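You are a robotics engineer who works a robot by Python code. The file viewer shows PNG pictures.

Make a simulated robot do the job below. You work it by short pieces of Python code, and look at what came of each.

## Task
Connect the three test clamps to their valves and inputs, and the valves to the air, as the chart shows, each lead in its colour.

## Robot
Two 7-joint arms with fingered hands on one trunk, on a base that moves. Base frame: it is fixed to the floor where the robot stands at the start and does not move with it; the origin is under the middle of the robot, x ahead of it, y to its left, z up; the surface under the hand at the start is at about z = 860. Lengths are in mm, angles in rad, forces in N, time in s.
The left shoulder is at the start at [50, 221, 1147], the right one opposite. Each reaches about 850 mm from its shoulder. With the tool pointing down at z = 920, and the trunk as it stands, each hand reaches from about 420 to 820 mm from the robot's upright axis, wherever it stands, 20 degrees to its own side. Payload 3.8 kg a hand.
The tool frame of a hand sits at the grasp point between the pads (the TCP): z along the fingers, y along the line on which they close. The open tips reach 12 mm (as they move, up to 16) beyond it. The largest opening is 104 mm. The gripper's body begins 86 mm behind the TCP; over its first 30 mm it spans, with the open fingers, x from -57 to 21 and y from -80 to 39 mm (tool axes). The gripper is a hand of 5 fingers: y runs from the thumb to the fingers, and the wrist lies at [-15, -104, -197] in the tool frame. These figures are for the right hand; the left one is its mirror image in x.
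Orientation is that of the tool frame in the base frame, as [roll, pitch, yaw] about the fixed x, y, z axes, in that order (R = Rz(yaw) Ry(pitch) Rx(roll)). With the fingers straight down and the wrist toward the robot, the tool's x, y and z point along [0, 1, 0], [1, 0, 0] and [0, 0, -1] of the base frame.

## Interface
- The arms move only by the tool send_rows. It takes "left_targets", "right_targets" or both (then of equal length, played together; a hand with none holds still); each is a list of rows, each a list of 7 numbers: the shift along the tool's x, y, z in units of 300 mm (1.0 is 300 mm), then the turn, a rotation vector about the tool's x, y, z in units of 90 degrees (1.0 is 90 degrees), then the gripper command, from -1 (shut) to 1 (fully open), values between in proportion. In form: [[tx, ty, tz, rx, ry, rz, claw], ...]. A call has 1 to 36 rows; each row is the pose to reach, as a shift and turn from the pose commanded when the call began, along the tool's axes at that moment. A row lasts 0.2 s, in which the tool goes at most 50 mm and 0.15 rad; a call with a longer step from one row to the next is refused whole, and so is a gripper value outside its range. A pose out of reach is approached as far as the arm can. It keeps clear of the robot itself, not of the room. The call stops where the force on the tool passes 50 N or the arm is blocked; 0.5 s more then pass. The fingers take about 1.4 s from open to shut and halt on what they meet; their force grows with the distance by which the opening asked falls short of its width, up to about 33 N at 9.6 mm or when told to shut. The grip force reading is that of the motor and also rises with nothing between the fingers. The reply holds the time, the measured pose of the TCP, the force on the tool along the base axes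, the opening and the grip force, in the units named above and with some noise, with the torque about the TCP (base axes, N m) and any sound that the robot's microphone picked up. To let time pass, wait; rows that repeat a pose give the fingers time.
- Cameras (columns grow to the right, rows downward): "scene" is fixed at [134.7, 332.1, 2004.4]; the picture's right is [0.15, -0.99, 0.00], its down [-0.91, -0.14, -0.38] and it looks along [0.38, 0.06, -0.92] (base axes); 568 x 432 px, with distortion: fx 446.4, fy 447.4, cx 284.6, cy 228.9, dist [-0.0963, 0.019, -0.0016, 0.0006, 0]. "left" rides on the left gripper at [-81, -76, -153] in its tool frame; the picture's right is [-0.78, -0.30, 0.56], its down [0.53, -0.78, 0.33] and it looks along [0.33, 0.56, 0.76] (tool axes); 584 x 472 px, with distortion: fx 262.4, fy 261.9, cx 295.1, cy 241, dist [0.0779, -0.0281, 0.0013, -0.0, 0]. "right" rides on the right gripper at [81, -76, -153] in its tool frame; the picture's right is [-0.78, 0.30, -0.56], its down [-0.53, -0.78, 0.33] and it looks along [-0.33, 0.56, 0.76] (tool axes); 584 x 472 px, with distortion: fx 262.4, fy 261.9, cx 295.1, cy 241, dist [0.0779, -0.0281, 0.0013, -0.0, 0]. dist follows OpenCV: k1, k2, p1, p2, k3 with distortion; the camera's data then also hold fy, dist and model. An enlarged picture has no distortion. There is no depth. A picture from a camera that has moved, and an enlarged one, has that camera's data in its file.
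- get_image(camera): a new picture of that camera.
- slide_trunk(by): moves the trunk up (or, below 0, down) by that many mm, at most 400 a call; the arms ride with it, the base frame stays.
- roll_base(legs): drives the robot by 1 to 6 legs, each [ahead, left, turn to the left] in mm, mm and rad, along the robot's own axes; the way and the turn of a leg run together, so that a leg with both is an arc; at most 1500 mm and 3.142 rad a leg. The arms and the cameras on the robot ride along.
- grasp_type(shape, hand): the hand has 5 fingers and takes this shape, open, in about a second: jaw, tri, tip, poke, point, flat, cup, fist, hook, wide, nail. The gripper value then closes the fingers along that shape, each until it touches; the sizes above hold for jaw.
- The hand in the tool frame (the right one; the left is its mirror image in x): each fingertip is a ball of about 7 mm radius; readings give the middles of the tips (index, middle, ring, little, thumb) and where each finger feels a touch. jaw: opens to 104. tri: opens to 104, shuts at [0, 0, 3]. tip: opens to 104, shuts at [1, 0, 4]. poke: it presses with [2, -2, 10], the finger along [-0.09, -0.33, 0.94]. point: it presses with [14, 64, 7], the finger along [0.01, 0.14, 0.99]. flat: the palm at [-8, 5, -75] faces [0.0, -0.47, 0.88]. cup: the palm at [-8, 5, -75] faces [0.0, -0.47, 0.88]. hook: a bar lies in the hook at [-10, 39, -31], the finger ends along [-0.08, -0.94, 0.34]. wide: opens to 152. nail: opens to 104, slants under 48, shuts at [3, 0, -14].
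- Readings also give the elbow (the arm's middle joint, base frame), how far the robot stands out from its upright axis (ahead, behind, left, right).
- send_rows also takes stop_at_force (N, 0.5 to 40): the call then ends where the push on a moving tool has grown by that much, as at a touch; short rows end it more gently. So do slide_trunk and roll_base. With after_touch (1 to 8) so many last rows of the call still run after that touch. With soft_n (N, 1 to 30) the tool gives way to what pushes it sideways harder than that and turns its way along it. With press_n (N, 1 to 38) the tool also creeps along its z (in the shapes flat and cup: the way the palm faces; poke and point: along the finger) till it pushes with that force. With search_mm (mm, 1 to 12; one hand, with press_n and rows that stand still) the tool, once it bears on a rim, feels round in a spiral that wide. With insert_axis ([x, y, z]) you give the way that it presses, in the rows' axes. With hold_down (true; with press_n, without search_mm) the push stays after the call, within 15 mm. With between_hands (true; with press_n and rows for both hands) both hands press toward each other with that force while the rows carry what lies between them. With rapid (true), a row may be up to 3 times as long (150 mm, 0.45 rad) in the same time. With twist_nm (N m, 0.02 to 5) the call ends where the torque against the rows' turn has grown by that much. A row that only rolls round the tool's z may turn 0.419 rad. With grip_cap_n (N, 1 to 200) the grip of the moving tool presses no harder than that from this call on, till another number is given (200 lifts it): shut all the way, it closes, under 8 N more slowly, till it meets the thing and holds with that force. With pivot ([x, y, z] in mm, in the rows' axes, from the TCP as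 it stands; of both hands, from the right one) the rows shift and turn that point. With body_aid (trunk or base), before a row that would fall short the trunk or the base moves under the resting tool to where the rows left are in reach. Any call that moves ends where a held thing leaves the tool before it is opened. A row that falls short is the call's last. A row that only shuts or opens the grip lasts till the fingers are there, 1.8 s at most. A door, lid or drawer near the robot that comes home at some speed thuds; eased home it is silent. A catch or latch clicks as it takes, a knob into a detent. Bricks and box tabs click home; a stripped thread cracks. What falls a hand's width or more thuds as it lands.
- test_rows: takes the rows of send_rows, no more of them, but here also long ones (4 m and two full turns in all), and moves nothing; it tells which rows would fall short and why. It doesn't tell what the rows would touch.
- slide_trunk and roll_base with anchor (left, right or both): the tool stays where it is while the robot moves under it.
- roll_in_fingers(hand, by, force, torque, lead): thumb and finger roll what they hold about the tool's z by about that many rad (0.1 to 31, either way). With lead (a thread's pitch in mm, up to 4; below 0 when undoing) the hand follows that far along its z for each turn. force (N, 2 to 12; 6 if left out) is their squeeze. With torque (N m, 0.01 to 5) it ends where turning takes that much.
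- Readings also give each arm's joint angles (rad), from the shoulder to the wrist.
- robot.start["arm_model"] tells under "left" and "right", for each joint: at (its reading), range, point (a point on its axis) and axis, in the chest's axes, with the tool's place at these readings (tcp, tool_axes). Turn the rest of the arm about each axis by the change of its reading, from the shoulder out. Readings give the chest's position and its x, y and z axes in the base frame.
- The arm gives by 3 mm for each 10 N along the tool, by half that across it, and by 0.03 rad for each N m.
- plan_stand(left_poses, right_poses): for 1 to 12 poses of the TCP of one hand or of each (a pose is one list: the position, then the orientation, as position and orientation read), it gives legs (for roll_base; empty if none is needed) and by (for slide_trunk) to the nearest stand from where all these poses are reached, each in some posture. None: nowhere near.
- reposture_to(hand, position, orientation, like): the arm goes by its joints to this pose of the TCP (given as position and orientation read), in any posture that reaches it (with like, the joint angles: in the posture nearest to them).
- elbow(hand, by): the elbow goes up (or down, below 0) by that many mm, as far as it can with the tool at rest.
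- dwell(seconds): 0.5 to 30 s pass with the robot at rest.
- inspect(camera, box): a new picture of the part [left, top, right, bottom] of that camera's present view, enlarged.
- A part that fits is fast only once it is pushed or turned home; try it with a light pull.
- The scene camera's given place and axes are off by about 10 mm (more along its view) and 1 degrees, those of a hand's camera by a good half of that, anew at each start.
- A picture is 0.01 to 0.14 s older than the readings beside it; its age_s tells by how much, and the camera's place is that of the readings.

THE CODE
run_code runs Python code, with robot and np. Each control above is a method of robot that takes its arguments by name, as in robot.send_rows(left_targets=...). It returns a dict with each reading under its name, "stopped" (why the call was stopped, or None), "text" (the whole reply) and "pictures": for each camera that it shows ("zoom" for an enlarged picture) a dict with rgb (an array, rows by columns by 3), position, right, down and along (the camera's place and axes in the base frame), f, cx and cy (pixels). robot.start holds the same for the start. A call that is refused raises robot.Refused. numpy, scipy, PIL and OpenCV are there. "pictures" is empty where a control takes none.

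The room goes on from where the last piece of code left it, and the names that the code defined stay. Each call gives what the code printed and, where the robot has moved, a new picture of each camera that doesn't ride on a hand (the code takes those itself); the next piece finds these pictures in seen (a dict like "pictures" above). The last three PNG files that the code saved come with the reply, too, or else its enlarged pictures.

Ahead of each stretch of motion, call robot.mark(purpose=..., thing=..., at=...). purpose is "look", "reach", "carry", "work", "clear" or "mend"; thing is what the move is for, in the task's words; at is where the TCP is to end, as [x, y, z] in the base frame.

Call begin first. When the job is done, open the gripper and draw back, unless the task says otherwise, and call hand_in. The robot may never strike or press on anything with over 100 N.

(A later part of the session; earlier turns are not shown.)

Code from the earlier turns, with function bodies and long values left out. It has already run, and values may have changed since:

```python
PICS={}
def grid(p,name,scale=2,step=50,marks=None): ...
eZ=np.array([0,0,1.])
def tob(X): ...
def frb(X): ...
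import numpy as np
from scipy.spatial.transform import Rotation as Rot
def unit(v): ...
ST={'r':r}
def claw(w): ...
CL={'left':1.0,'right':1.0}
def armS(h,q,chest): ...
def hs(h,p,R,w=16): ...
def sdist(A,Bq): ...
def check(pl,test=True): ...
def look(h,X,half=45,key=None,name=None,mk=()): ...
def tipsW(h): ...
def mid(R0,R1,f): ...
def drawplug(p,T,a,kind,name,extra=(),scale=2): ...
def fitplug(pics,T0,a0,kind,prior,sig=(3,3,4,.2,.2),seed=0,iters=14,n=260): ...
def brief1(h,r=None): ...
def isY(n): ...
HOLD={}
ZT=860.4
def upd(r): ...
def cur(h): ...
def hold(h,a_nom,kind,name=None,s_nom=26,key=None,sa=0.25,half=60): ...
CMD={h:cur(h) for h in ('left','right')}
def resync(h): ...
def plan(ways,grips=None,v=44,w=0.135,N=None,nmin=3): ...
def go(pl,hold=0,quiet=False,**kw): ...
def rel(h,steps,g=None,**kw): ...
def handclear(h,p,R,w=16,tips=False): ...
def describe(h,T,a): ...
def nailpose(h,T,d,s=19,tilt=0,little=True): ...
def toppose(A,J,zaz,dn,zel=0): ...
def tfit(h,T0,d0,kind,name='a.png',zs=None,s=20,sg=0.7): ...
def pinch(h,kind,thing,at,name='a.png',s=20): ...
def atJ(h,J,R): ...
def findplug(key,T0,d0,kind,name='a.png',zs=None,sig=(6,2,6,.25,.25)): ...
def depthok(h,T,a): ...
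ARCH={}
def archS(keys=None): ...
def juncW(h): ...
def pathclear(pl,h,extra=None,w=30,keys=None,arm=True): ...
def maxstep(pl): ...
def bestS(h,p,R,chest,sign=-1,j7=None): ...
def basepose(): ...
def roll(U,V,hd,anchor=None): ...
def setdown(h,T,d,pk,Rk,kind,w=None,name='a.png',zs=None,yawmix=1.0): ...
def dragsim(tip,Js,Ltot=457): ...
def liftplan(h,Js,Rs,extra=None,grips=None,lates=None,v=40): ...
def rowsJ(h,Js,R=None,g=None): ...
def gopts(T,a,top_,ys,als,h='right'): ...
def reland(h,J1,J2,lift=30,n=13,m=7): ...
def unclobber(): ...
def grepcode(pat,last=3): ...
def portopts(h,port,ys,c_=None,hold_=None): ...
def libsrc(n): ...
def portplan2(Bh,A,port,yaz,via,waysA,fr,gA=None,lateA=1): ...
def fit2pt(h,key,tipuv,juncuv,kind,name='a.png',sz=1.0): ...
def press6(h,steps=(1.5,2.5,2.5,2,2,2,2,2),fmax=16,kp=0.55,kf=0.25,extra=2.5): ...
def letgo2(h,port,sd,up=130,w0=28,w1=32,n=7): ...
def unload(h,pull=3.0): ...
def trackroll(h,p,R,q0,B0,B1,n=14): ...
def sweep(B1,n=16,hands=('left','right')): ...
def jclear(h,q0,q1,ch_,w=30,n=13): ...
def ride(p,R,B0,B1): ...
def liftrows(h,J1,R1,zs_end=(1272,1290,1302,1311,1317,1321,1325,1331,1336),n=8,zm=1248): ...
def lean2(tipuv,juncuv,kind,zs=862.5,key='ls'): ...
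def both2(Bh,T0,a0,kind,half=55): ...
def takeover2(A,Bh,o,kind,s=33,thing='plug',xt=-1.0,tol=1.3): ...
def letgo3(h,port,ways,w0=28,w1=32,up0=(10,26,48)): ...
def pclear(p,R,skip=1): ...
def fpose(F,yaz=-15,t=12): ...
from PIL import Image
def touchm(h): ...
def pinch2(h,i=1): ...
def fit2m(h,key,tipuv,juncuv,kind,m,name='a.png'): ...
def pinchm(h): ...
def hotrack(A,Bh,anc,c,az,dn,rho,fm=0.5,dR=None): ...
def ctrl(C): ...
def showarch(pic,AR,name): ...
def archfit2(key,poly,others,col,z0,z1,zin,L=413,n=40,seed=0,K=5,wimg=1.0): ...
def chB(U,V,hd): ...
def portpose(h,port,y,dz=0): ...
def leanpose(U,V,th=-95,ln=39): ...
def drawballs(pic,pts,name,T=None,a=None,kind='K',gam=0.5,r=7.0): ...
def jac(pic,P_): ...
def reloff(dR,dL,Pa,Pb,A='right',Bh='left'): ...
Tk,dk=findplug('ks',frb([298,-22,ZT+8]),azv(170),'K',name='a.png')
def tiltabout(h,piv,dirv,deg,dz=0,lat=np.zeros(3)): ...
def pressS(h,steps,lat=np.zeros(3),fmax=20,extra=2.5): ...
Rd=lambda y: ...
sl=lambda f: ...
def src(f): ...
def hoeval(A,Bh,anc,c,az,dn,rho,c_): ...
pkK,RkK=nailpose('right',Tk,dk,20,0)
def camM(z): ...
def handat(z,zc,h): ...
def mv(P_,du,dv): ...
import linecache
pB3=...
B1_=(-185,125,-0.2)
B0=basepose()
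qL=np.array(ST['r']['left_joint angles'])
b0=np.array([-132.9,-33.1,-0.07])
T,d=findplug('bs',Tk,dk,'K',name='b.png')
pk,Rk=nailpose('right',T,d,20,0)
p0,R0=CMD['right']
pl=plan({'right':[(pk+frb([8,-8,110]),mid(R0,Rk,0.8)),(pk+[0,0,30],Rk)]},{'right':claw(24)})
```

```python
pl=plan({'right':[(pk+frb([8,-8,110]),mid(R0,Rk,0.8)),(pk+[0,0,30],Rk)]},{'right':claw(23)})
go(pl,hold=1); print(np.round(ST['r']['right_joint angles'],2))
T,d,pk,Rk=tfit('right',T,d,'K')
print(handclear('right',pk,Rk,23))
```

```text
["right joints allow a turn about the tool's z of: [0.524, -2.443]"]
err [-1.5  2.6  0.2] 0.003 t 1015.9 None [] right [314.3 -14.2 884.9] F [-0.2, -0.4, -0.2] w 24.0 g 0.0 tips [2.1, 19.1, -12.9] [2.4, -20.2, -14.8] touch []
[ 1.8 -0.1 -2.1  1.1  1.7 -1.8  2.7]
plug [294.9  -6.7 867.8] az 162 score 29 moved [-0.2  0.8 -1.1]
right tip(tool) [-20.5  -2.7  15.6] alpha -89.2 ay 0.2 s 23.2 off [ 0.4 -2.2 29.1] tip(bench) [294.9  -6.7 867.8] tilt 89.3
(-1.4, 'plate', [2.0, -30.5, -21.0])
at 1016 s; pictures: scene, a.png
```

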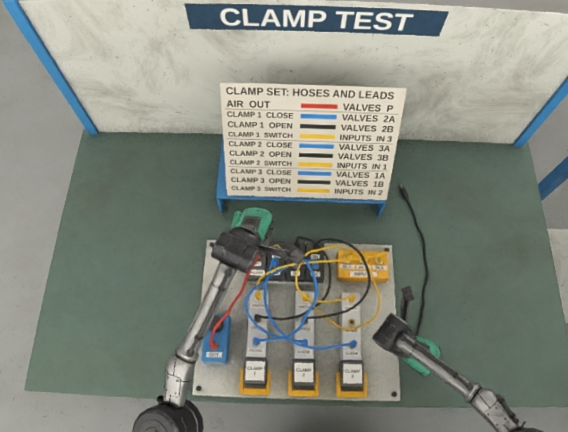

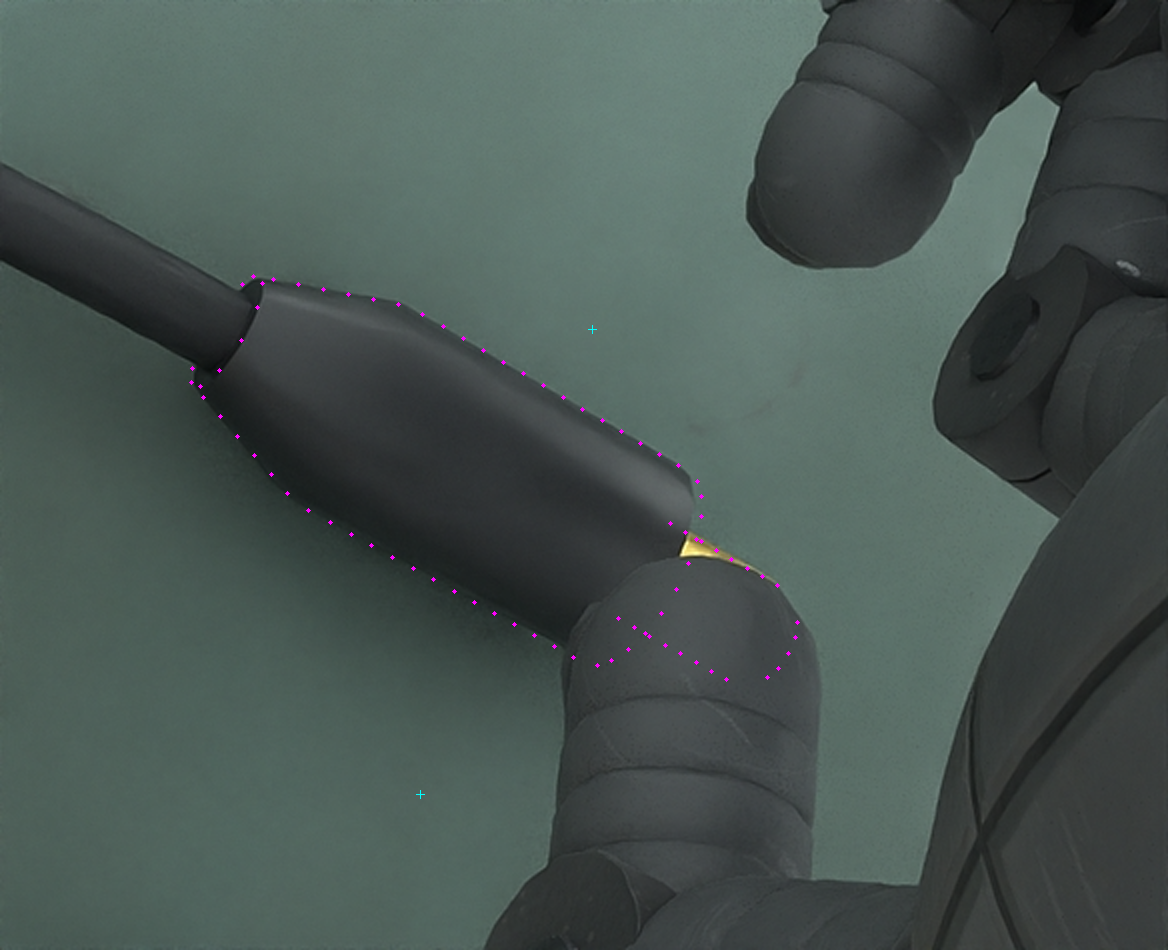

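```python
T,a=setdown('right',T,d,pk+Rk[:,1]*1.5,Rk,'K',name='b.png'); okd=depthok('right',T,a); print(okd)
if okd:
    pinch('right','K','last black lead',frb([460,-300,1320]))
    print(tob(juncW('right')))
```

```text
["right joints allow a turn about the tool's z of: [0.524, -2.443]"]
err [-1.   1.1 -1.4] 0.004 t 1017.2 None [] right [309.5 -12.4 859.1] F [0.1, -0.3, 2.4] w 24.0 g 0.2 tips [2.1, 19.1, -12.9] [2.8, -19.9, -14.9] touch [[-0.3, -37.4, -11.4]]
t 1018.1 None [] right [309.6 -12.6 858.7] F [1.2, 0.3, 4.2] w 23.1 g 0.2 tips [2.1, 19.1, -12.9] [2.7, -18.9, -15.3] touch [[-1.1, -37.0, -11.2]]
score 44 right tip(tool) [-16.2  -0.1  -8. ] alpha -88.3 ay 1.1 s 18.8 off [ 0.2 -0.6  5.5] tip(bench) [295.4  -7.3 865.8] tilt 88.1
False
at 1018 s; pictures: scene, b.png
```

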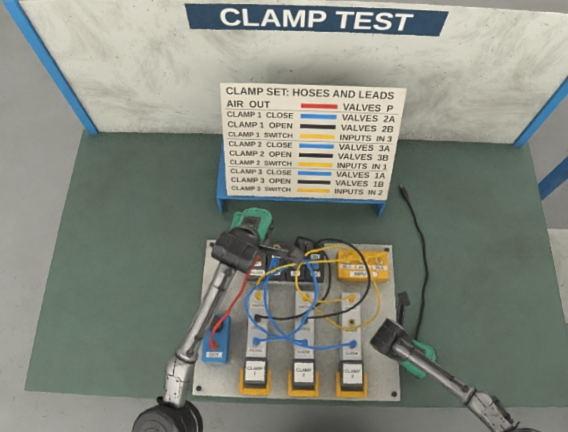

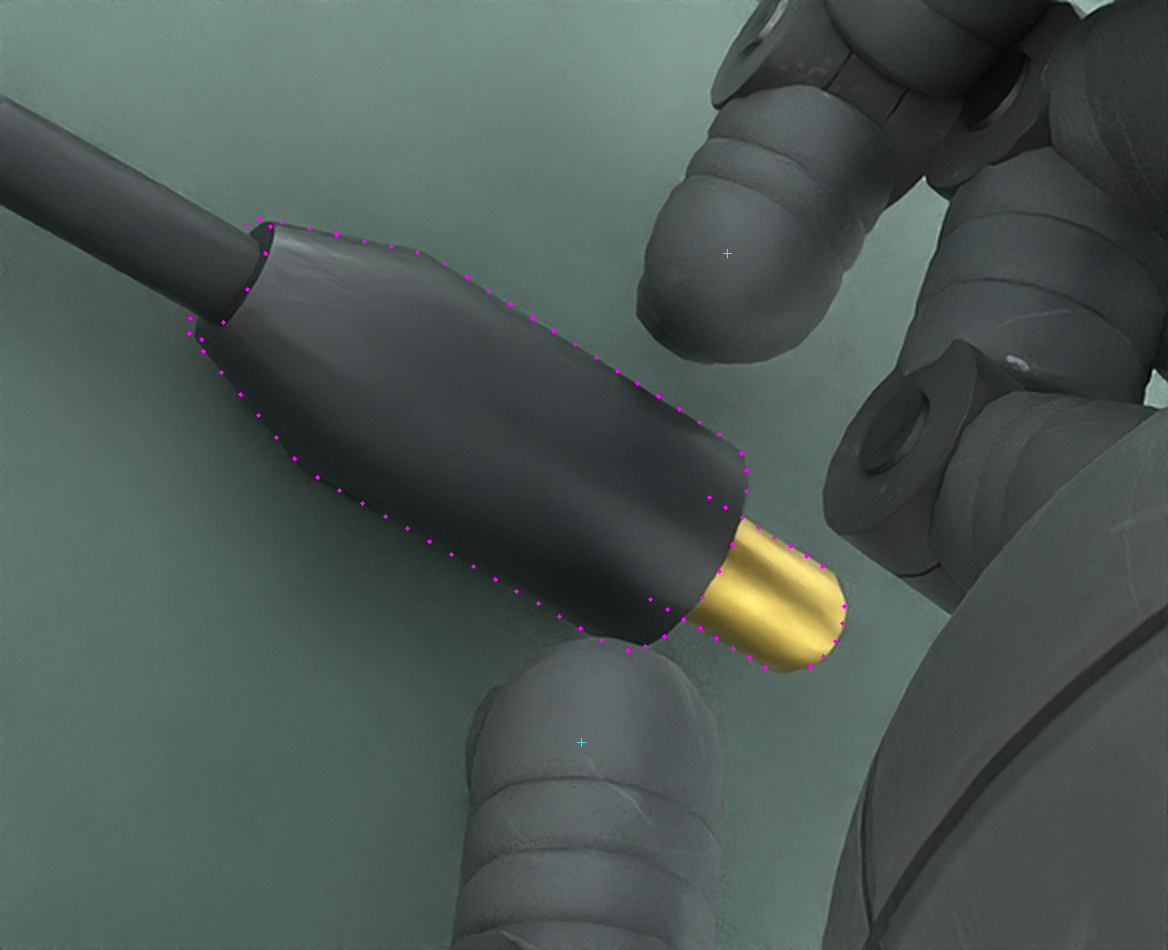

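```python
robot.mark(purpose='mend',thing='near plug of the last black lead, clear of the plate edge',at=[float(x) for x in cur('right')[0]+Rk[:,1]*11-eZ*5])
p,R=CMD['right']; y_=unit(R[:,1]*[1,1,0])
rel('right',[y_*2+eZ*1.5,y_*5+eZ*1.5,y_*8.5+eZ*1,y_*11+eZ*0,y_*11-eZ*2])
for k in (4,3,3):
    r=upd(robot.send_rows(right_targets=[[0,0,0,0,0,0,CL['right']]]*k,press_n=4)); brief1('right'); resync('right')
    if r['right_ft_force'][2]>1.8: break
T=T+y_*7
z=look('right',T-d*22,58,'tf'); T,a,sc,sd=fitplug([z],T,d,'K',lambda T,a:[(T[2]-a[2]*25-(ZT+8))/1.5,a[2]/0.08],sig=(3,3,2,.15,.15)); print('score %.0f'%sc,end=' '); describe('right',T,a)
drawplug(z,T,a,'K','a.png',list(tipsW('right')[[0,4]])); print(depthok('right',T,a))
```

```text
["right joints allow a turn about the tool's z of: [0.524, -2.443]"]
err [ 0.9  0.4 -0.3] 0.001 t 1019.5 None [] right [306.9 -23.  856.2] F [1.2, -1.3, 2.4] w 23.1 g 0.1 tips [2.1, 19.1, -12.9] [2.7, -18.9, -15.3] touch [[-2.1, -47.0, -14.1]]
   moved [ -4.2 -10.9  -1.7]
t 1020.6 None [] right [306.6 -23.3 855.8] F [-0.7, -4.9, 3.4] w 23.6 g 0.0 tips [2.1, 19.1, -12.9] [3.1, -19.3, -15.0] touch [[-2.1, -46.3, -13.2]]
score 39 right tip(tool) [-15.9  -1.8 -10.6] alpha -88.6 ay 4.7 s 18.4 off [-0.2 -3.2  2.9] tip(bench) [291.7 -16.4 865.6] tilt 88.5
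False
at 1021 s; pictures: scene, a.png
```

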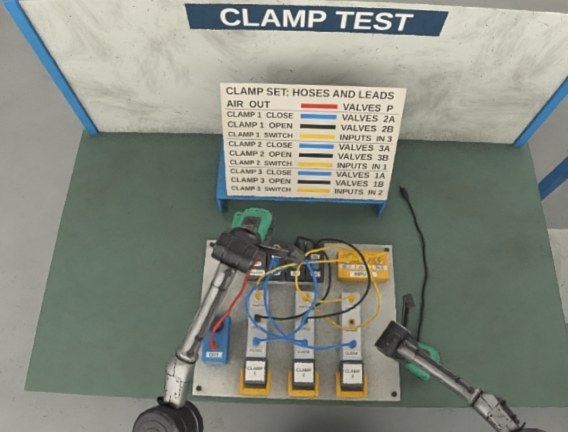

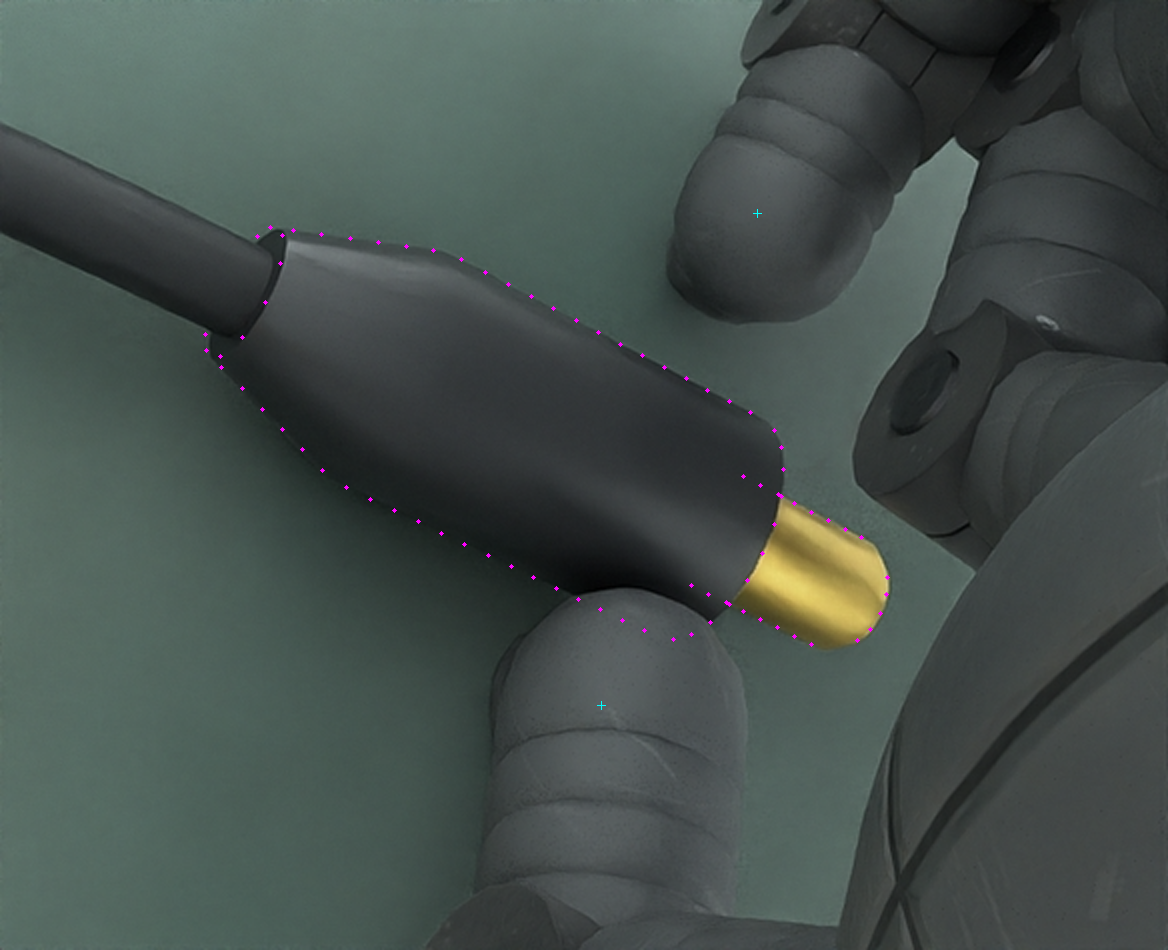

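```python
p,R=CMD['right']; x_=unit(R[:,0]*[1,1,0])
rel('right',[y_*2+x_*0.8,y_*4+x_*1.8-eZ*0.5,y_*4+x_*1.8-eZ*1.5])
for k in (3,3,3):
    r=upd(robot.send_rows(right_targets=[[0,0,0,0,0,0,CL['right']]]*k,press_n=4)); brief1('right'); resync('right')
    if r['right_ft_force'][2]>1.8: break
T=T+y_*3; d=unit(a*[1,1,0])
z=look('right',T-d*22,58,'tf'); T,a,sc,sd=fitplug([z],T,d,'K',lambda T,a:[(T[2]-a[2]*25-(ZT+8))/1.5,a[2]/0.08],sig=(3,3,2,.15,.15)); print('score %.0f'%sc,end=' '); describe('right',T,a)
drawplug(z,T,a,'K','b.png',list(tipsW('right')[[0,4]])); okd=depthok('right',T,a); print(okd)
if okd:
    robot.mark(purpose='reach',thing='near plug of the last black lead',at=[float(x) for x in cur('right')[0]])
    pinch('right','K','last black lead',frb([460,-300,1320])); print(tob(juncW('right')))
```

```text
["right joints allow a turn about the tool's z of: [0.524, -2.443]"]
err [ 0.8 -2.3  1.3] 0.002 t 1021.7 None [] right [307.4 -27.  853. ] F [-0.6, -2.6, 4.2] w 25.9 g 0.0 tips [2.5, 18.4, -13.8] [1.3, -19.5, -16.7] touch [[6.5, 14.2, -6.9], [-3.3, -50.7, -16.8]]
   moved [-0.3 -2.1 -2.8]
t 1022.8 None [] right [307.3 -27.  853. ] F [-0.4, -3.4, 3.9] w 26.2 g 0.0 tips [2.9, 19.0, -14.0] [1.3, -19.5, -16.7] touch [[5.5, 13.5, -6.6], [-3.0, -50.0, -17.6]]
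score 40 right tip(tool) [-16.9  -3.1 -14. ] alpha -88.8 ay 5.4 s 18.6 off [-0.4 -4.6  0.9] tip(bench) [290.7 -17.  866.3] tilt 88.7
False
at 1023 s; pictures: scene, b.png
```

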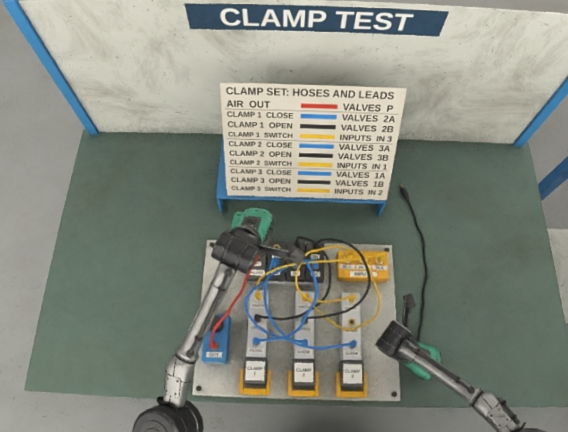

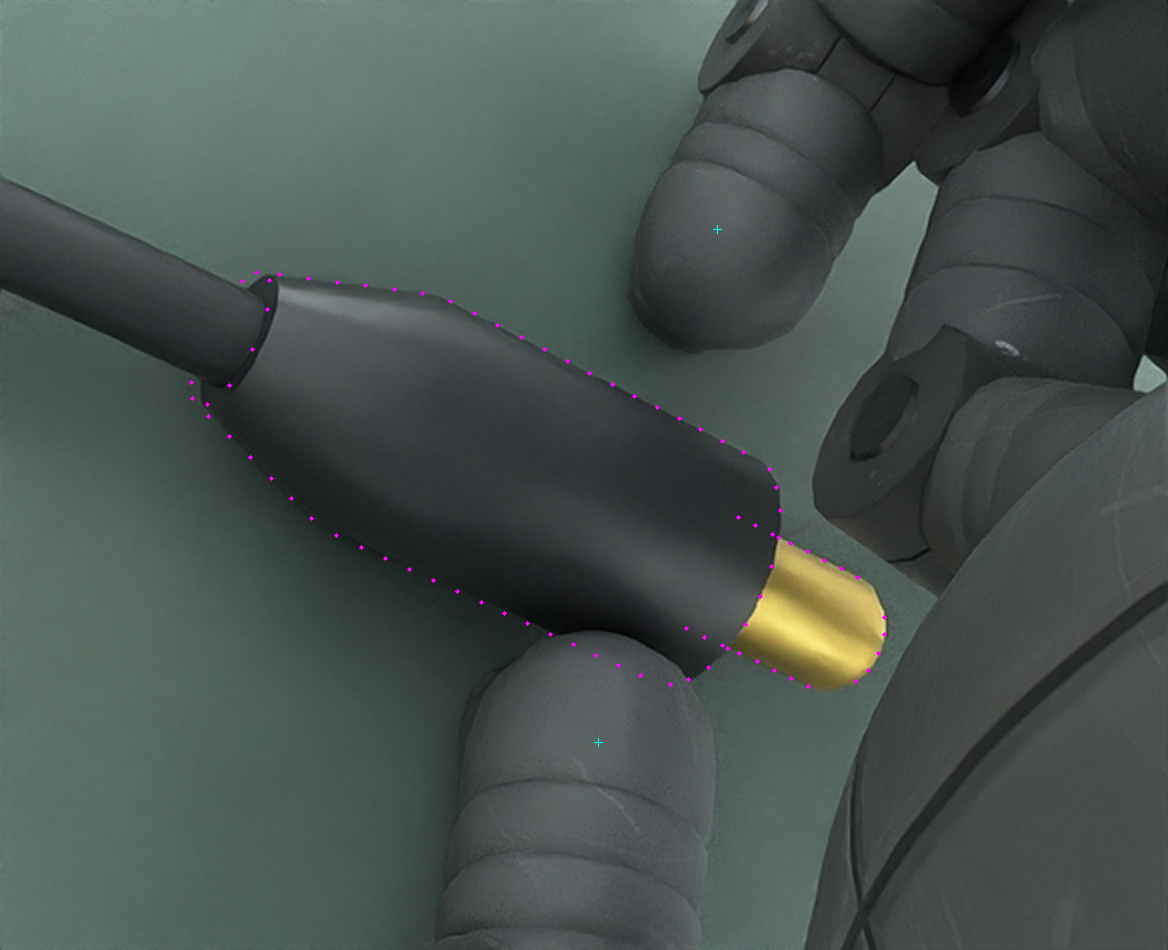

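```python
robot.mark(purpose='reach',thing='near plug of the last black lead',at=[float(x) for x in cur('right')[0]])
pinch('right','K','last black lead',frb([460,-300,1320])); print(tob(juncW('right')))
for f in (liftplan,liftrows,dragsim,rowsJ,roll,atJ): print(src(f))
```

```text
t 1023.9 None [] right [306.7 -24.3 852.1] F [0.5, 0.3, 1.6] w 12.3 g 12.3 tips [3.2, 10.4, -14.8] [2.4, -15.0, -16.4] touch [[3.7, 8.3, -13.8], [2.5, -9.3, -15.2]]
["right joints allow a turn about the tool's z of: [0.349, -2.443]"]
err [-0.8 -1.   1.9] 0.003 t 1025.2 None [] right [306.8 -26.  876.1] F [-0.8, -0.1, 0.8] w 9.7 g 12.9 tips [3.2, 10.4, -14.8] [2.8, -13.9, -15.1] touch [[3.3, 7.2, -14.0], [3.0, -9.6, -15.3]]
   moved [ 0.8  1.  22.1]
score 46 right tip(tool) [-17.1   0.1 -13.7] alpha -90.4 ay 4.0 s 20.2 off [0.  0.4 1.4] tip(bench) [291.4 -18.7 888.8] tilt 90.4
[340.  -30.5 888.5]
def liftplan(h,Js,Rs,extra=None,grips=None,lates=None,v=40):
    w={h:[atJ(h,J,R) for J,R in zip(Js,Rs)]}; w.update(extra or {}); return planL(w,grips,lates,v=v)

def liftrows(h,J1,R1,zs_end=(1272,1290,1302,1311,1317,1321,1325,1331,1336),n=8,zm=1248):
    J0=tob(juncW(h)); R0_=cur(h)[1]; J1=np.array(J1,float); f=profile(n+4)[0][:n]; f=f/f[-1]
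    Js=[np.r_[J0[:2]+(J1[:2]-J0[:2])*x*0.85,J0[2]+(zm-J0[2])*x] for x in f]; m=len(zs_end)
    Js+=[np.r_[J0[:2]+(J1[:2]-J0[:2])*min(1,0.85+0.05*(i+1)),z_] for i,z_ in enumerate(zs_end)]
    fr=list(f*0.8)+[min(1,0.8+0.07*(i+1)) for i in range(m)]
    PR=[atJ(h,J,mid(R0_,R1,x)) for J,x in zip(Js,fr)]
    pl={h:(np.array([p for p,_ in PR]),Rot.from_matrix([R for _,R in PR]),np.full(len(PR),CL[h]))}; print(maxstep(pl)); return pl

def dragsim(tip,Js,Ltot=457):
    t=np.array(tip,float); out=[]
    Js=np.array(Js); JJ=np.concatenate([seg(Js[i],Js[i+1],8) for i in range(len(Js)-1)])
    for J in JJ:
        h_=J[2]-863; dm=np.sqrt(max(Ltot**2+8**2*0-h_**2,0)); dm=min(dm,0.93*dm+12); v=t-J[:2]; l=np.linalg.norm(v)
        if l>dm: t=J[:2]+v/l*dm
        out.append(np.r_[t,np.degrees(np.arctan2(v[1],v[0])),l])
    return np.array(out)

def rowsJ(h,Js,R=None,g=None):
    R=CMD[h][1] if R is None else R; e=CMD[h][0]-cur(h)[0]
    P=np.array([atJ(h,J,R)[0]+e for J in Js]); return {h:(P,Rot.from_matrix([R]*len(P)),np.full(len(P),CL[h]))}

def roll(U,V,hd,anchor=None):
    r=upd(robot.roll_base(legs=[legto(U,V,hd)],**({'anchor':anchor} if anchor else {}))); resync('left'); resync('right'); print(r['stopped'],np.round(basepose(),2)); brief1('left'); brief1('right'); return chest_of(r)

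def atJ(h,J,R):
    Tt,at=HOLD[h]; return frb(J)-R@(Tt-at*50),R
at 1025 s; pictures: scene, a.png
```

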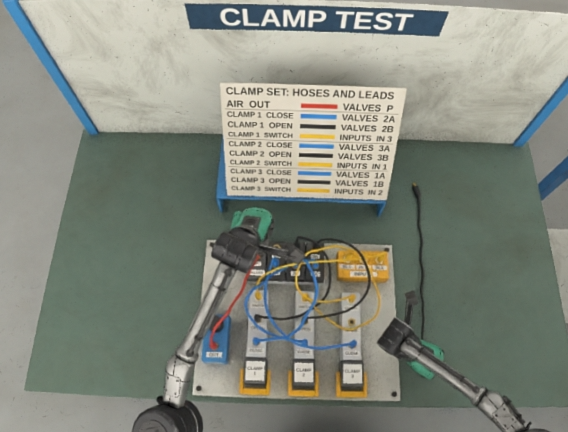

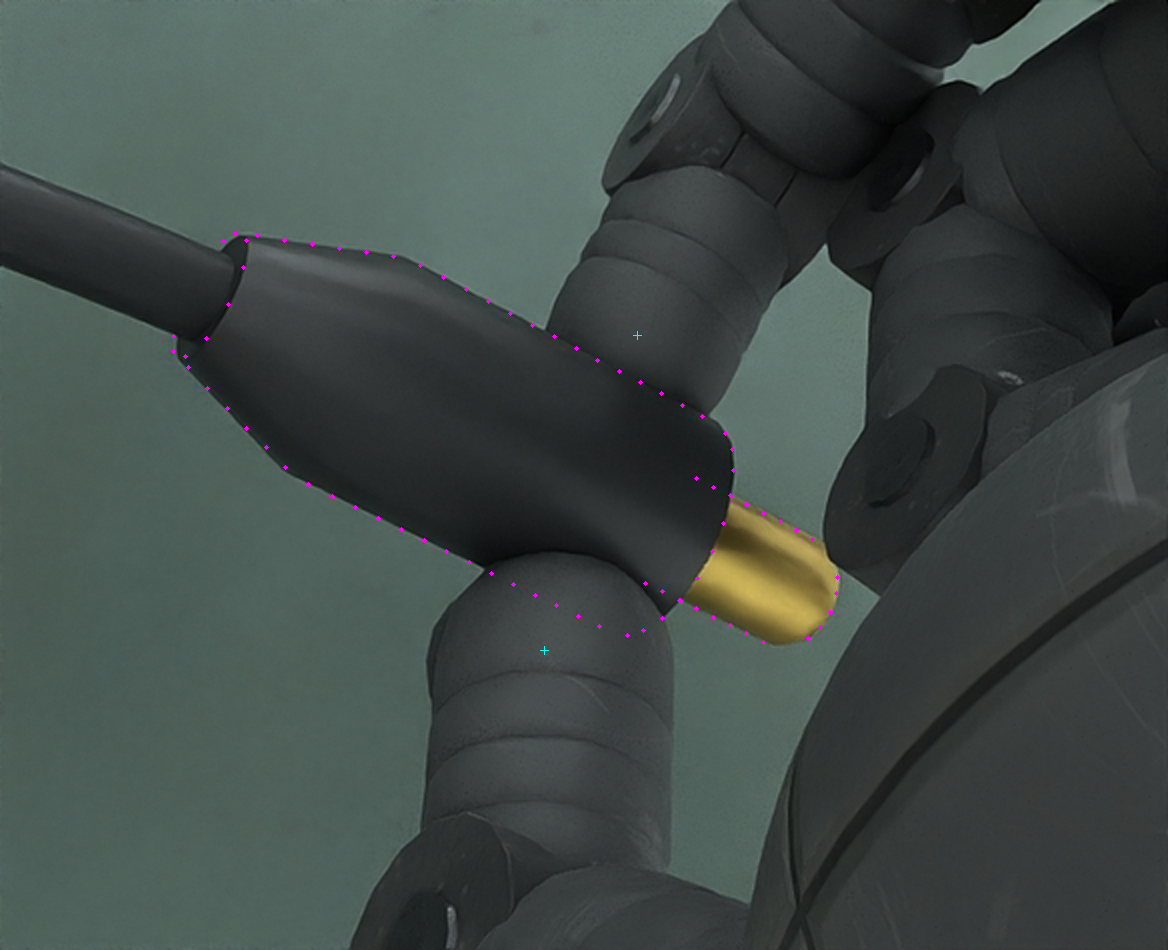

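```python
B2_=(-135,-32,-0.07)
pl=liftplan('right',[[346,-42,925],[356,-70,968]],[Rd(-98),Rd(-72)],v=30); check(pl); pathclear(pl,'right',None,12,arm=True)
pe,Re=ride(pl['right'][0][-1],pl['right'][1][-1].as_matrix(),basepose(),B2_); Tt,at=HOLD['right']; print('after roll J',tob(pe+Re@(Tt-at*50)),tob(Re[:,1]))
go(pl)
m_=sweep(B2_,n=8); print(m_)
if m_>15:
    ch=roll(*B2_); print(tob(juncW('right')))
    RT=toppose('right',[0,0,0],25,-58,-32)[1]
    Js=[[434,-215,1060],[448,-260,1160],[458,-295,1240]]
    Rs=[mid(Rd(-20),RT,0.18),mid(Rd(0),RT,0.52),mid(Rd(0),RT,0.84)]
    pl=liftplan('right',Js,Rs,v=34); check(pl)
    z=look('scene',frb([600,-100,880]),110,'sr'); grid(z,'a.png')
```

```text
right N 7 clear 0 (33.9, 'plate', [2.0, -27.0, -21.0]) track (0.24, 0.2, 126) [2.08, 0.26, -2.13, 1.55, 1.47, -1.55, 2.26]
arm-arm 1 228
every row is in reach
right fingertips at the last pose, as now bent (base frame): [[340.0, -53.0, 967.0], [325.0, -46.0, 1012.0], [308.0, -50.0, 1018.0], [297.0, -55.0, 1023.0], [330.0, -30.0, 968.0]]
[[69, 35, 0.33, 146], [78, 56, 0.34, 164], [87, 79, 0.37, 187], [98, 99, 0.37, 209], [110, 99, 0.4, 230], [116, 99, 0.44, 241], [118, 99, 0.44, 245]]
after roll J [ 432.9 -152.   968. ] [ 0.4 -0.9  0. ]
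["right joints allow a turn about the tool's z of: [1.396, -4.014]"]
err [-0.3 -0.3  3.7] 0.0 t 1027.5 None [] right [325.3 -84.1 952.8] F [-0.2, 0.6, -1.1] w 9.7 g 11.6 tips [3.2, 10.4, -14.8] [2.8, -13.9, -15.1] touch [[3.3, 6.8, -13.8], [2.6, -9.1, -14.6]]
left [(44, 170), (49, 170), (55, 170), (55, 170), (55, 170), (56, 170), (51, 170), (47, 170)]
right [(121, 97), (126, 97), (132, 97), (139, 97), (146, 97), (154, 97), (161, 97), (170, 97)]
44
None [-132.2  -34.1   -0.1]
t 1029.7 None [] left [ 540.2  290.9 1098.9] F [-1.1, 0.6, 0.0] w 30.9 g 0.0 tips [-9.2, 21.9, 4.2] [0.0, -23.0, 2.5] touch []
t 1029.7 None [] right [ 403.4 -173.3  952.8] F [1.3, 0.2, 0.6] w 9.7 g 11.8 tips [3.2, 10.4, -14.8] [2.8, -13.9, -15.1] touch [[2.8, 6.7, -14.0], [3.3, -8.6, -13.8]]
[ 430.8 -154.8  966.4]
right N 21 clear 0 (99.0, 'table', [2.0, 15.0, -14.0]) track (1.04, 0.33, 54) [1.47, 0.92, -0.75, 1.41, 1.94, -0.97, -1.17]
arm-arm 0 272
every row is in reach
right fingertips at the last pose, as now bent (base frame): [[512.0, -238.0, 1265.0], [488.0, -267.0, 1294.0], [496.0, -278.0, 1306.0], [501.0, -284.0, 1317.0], [510.0, -260.0, 1253.0]]
at 1030 s; pictures: scene, a.png
```

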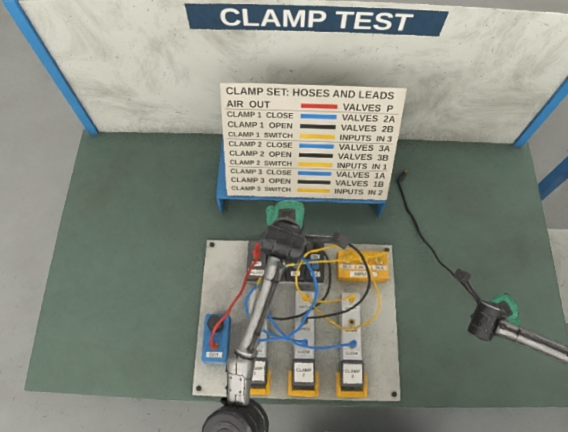

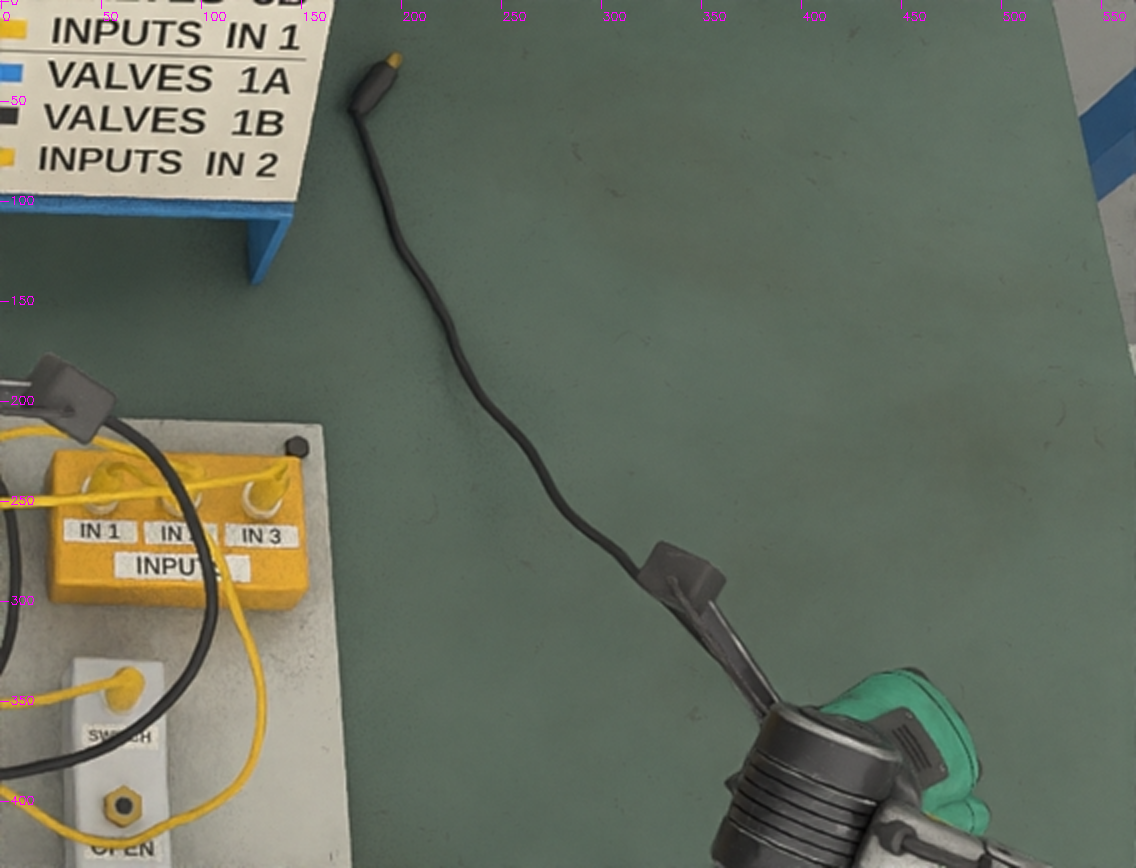

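```python
Jz=[[459,-298,1254],[460,-301,1266],[461,-303,1277],[462,-305,1287],[462,-305,1295],[462,-305,1302],[462,-305,1308],[462,-305,1313],[462,-305,1317],[462,-305,1320],[462,-305,1323],[462,-305,1326],[462,-305,1329],[462,-305,1332]]
PR=[atJ('right',J,mid(Rs[-1],RT,min(1,(i+1)/8))) for i,J in enumerate(Jz)]
P_,R_,g_=pl['right']; P_=P_[:-1]; R_=R_[:-1]
pl2={'right':(np.r_[P_,[p for p,_ in PR]],Rot.concatenate([R_,Rot.from_matrix([R for _,R in PR])]),np.full(len(P_)+len(PR),-1.))}; print(maxstep(pl2),len(pl2['right'][0])); check(pl2,False)
robot.mark(purpose='carry',thing='last black lead, lifted to hang',at=[float(x) for x in PR[-1][0]])
go(pl2); print(tob(juncW('right')))
z=look('scene',frb([520,-230,880]),80,'sr'); grid(z,'a.png')
hold('right',HOLD['right'][1],'K','b.png',s_nom=20.5); print(tob(juncW('right')))
```

```text
{'right': (23, 0.131)} 34
right N 34 clear 0 (99.0, 'table', [2.0, 15.0, -14.0]) track (1.11, 0.33, 39) [1.71, 0.71, -0.66, 1.01, 2.01, -1.27, -1.5]
arm-arm 0 272
["right joints allow a turn about the tool's z of: [0.873, -0.698]"]
err [-0.3  0.6  1.7] 0.006 t 1037.2 None [] right [ 492.3 -308.2 1348.6] F [0.2, 0.2, -1.0] w 9.7 g 11.8 tips [3.2, 10.4, -14.8] [1.3, -13.9, -15.0] touch [[3.6, 7.6, -13.8], [2.5, -8.7, -14.8]]
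[ 462.3 -305.5 1330.2]
score 41 right tip(tool) [-17.2   0.9 -14.6] alpha -96.3 ay 5.8 s 19.5 off [-0.2  0.6  2.4] tip(bench) [ 492.2 -316.8 1368.9] tilt 144.8
[ 465.9 -304.9 1328. ]
at 1038 s; pictures: scene, a.png, b.png
```

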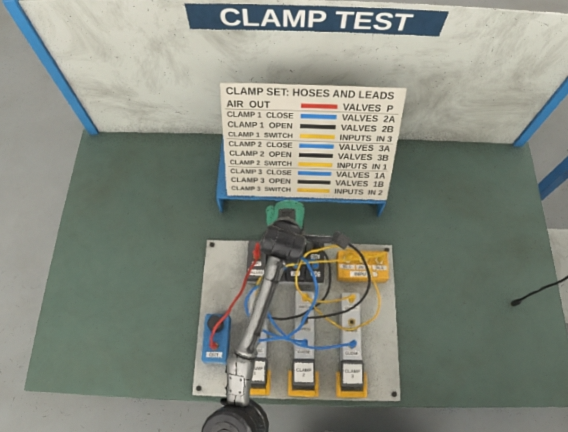

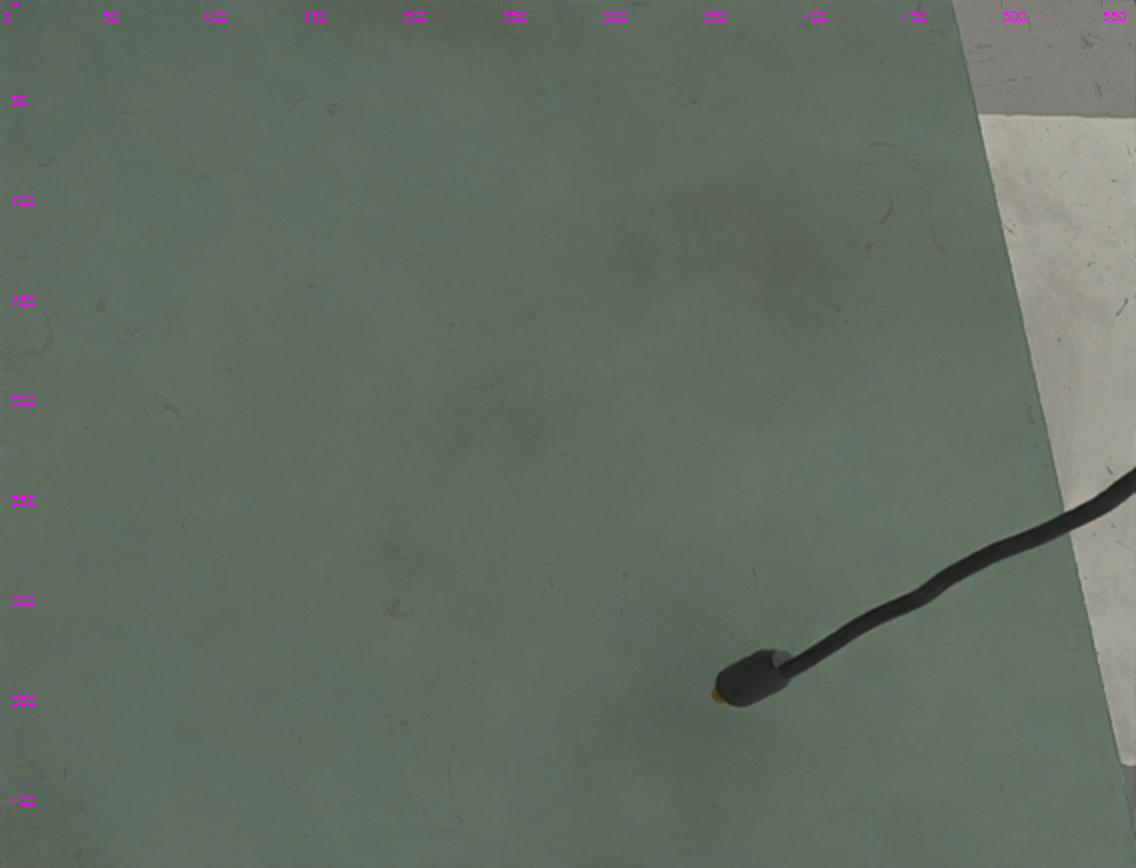

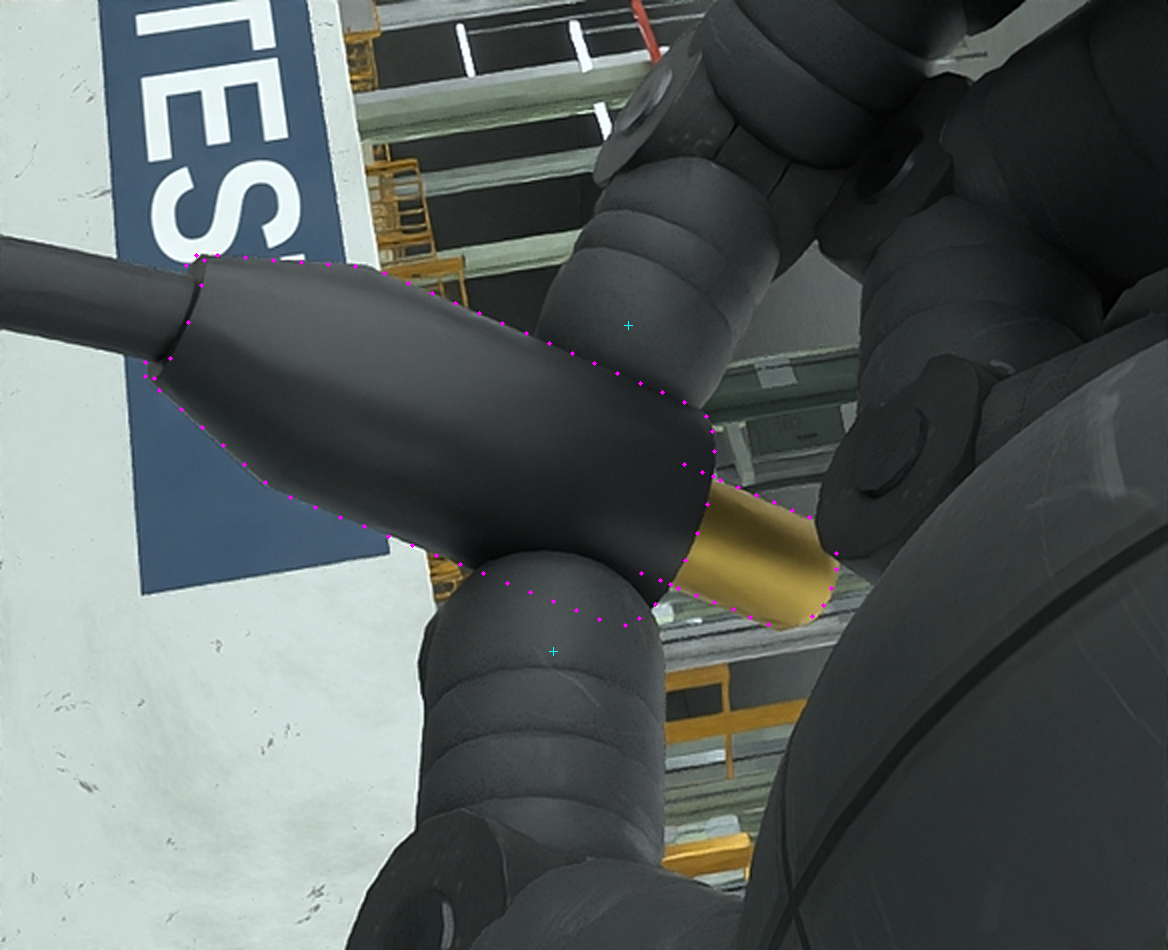

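```python
Js=[[465,-306,1322],[464,-306,1317],[463,-305,1313],[462,-302,1311],[462,-296,1310.5],[463,-286,1310],[463,-274,1310],[464,-261,1310],[464,-248,1310],[465,-237,1310],[466,-229,1309.5],[468,-223,1308.5],[470,-218,1307],[471.5,-215,1305.5],[472,-214,1305],[472,-214,1305]]
robot.mark(purpose='carry',thing='last black lead, its lower plug leaning on the bench',at=[float(x) for x in atJ('right',Js[-1],CMD['right'][1])[0]])
go(rowsJ('right',Js)); print(tob(juncW('right')))
ims=[]
for i in range(3):
    z=look('scene',frb([440,-230,885]),26,'ls'); ims.append(z['rgb'])
    if i<2: upd(robot.dwell(seconds=0.5))
Image.fromarray(np.hstack(ims)).save('b.png'); grid(z,'a.png')
```

```text
["right joints allow a turn about the tool's z of: [0.698, -1.745]"]
err [-2.2  0.6  0.8] 0.004 t 1041.2 None [] right [ 500.7 -217.  1327.6] F [-0.5, 0.9, -1.1] w 9.3 g 12.1 tips [3.4, 10.9, -13.0] [1.3, -13.9, -15.0] touch [[3.4, 7.5, -14.0], [3.4, -9.4, -15.1]]
[ 474.  -214.  1305.7]
at 1042 s; pictures: scene, b.png, a.png
```

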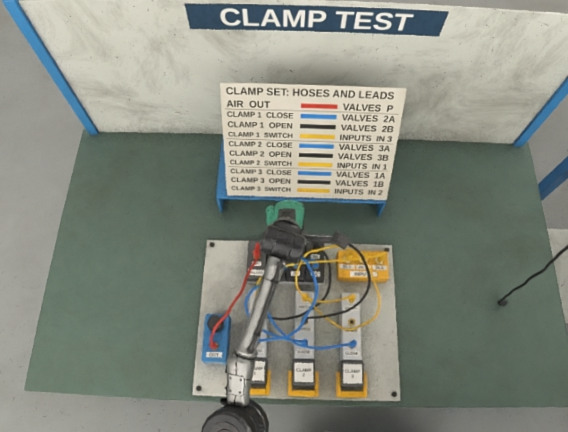

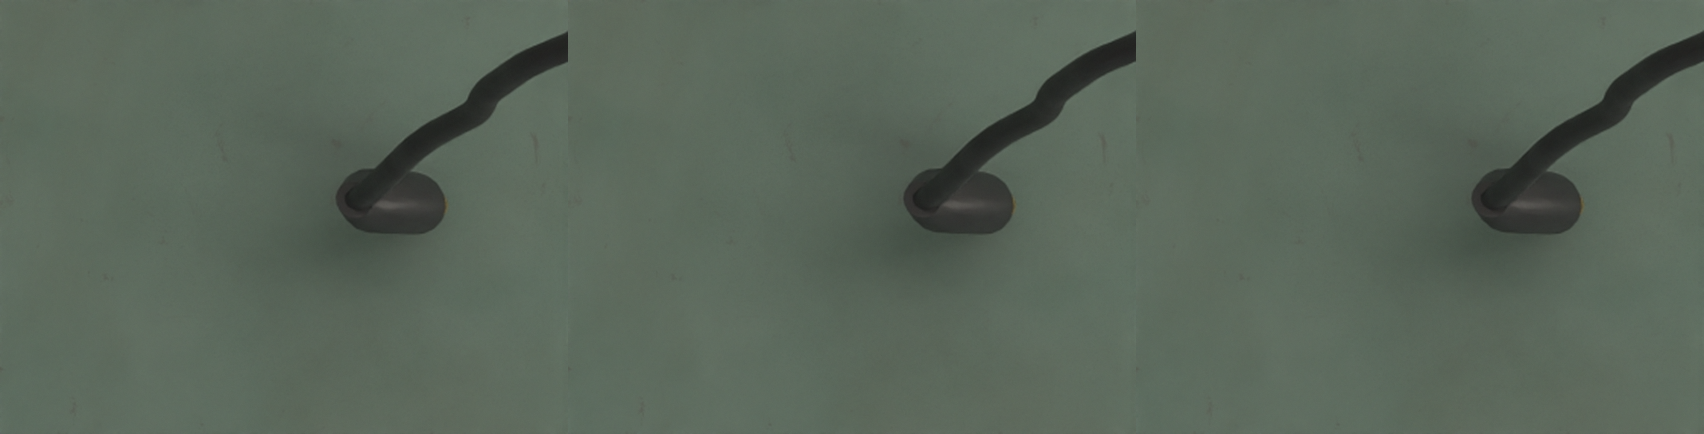

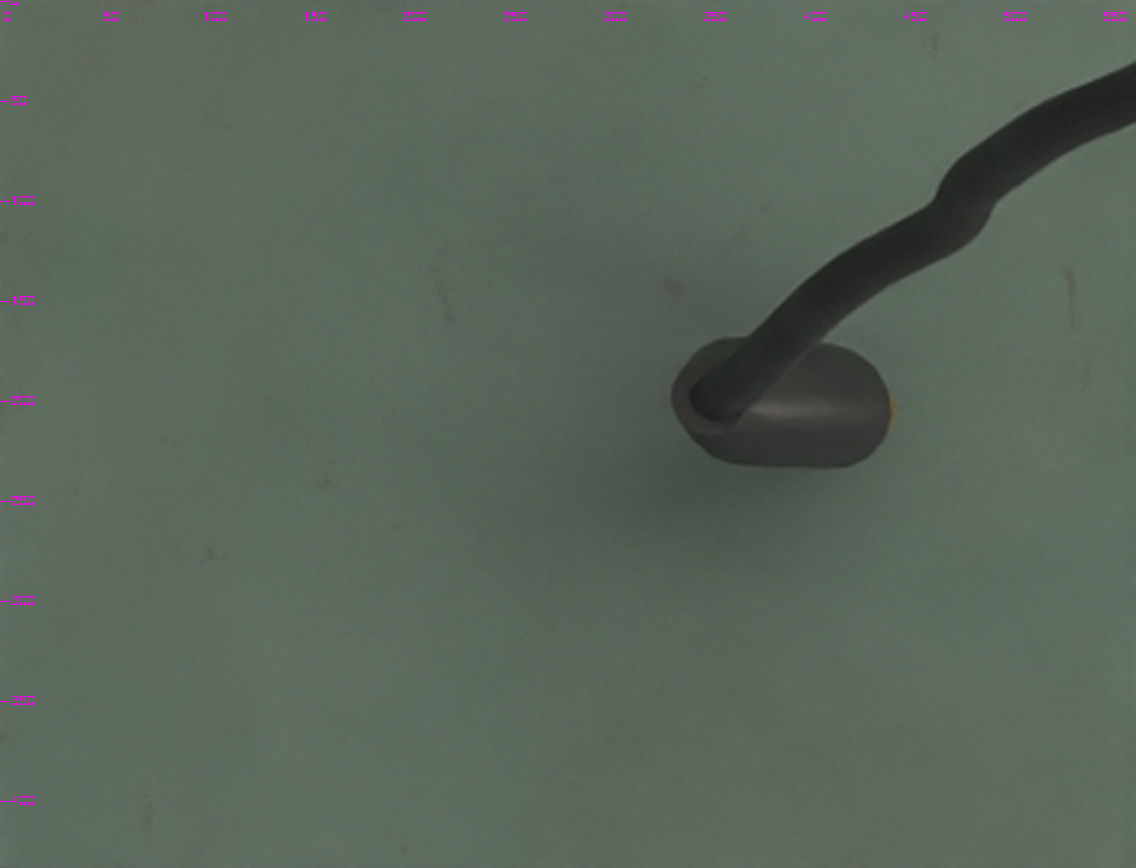

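```python
T0,a0=lean2((868,408),(707,396),'K',zs=863.3)
T,a,sc,sd=fitplug([PICS['ls']],T0,a0,'K',lambda T,a:[(T[2]-863.3)/1.0]+list((a-a0)/0.2),sig=(3,3,2,.12,.12)); th=np.degrees(np.arctan2(*tob(a)[[1,0]])); print(tob(T),tob(a*100),sc,'lean %.0f toward %.0f'%(np.degrees(np.arccos(-a[2])),th)); drawplug(PICS['ls'],T,a,'K','a.png')
gopts(T,a,juncW('right'),[0,15,30],[3.5],h='left')
```

```text
[ 450.9 -279.   863.3] [ 443.9 -242.1  896.5] [ 14.  -73.6 -66.3] lean 48 toward -79
[ 451.  -279.   863.3] [ 14.7 -74.4 -65.2] 25.632809783302434 lean 49 toward -79
0 3.5 (0.58, 172, 99) 16 (21.7, 'table') pre (17.9, 'table') (0.68, 145, 90)
15 3.5 (0.54, 186, 105) 20 (19.5, 'table') pre (15.5, 'table') (0.65, 160, 94)
30 3.5 (0.51, 198, 112) 23 (18.0, 'table') pre (14.4, 'table') (0.62, 175, 104)
at 1042 s; pictures: a.png
```

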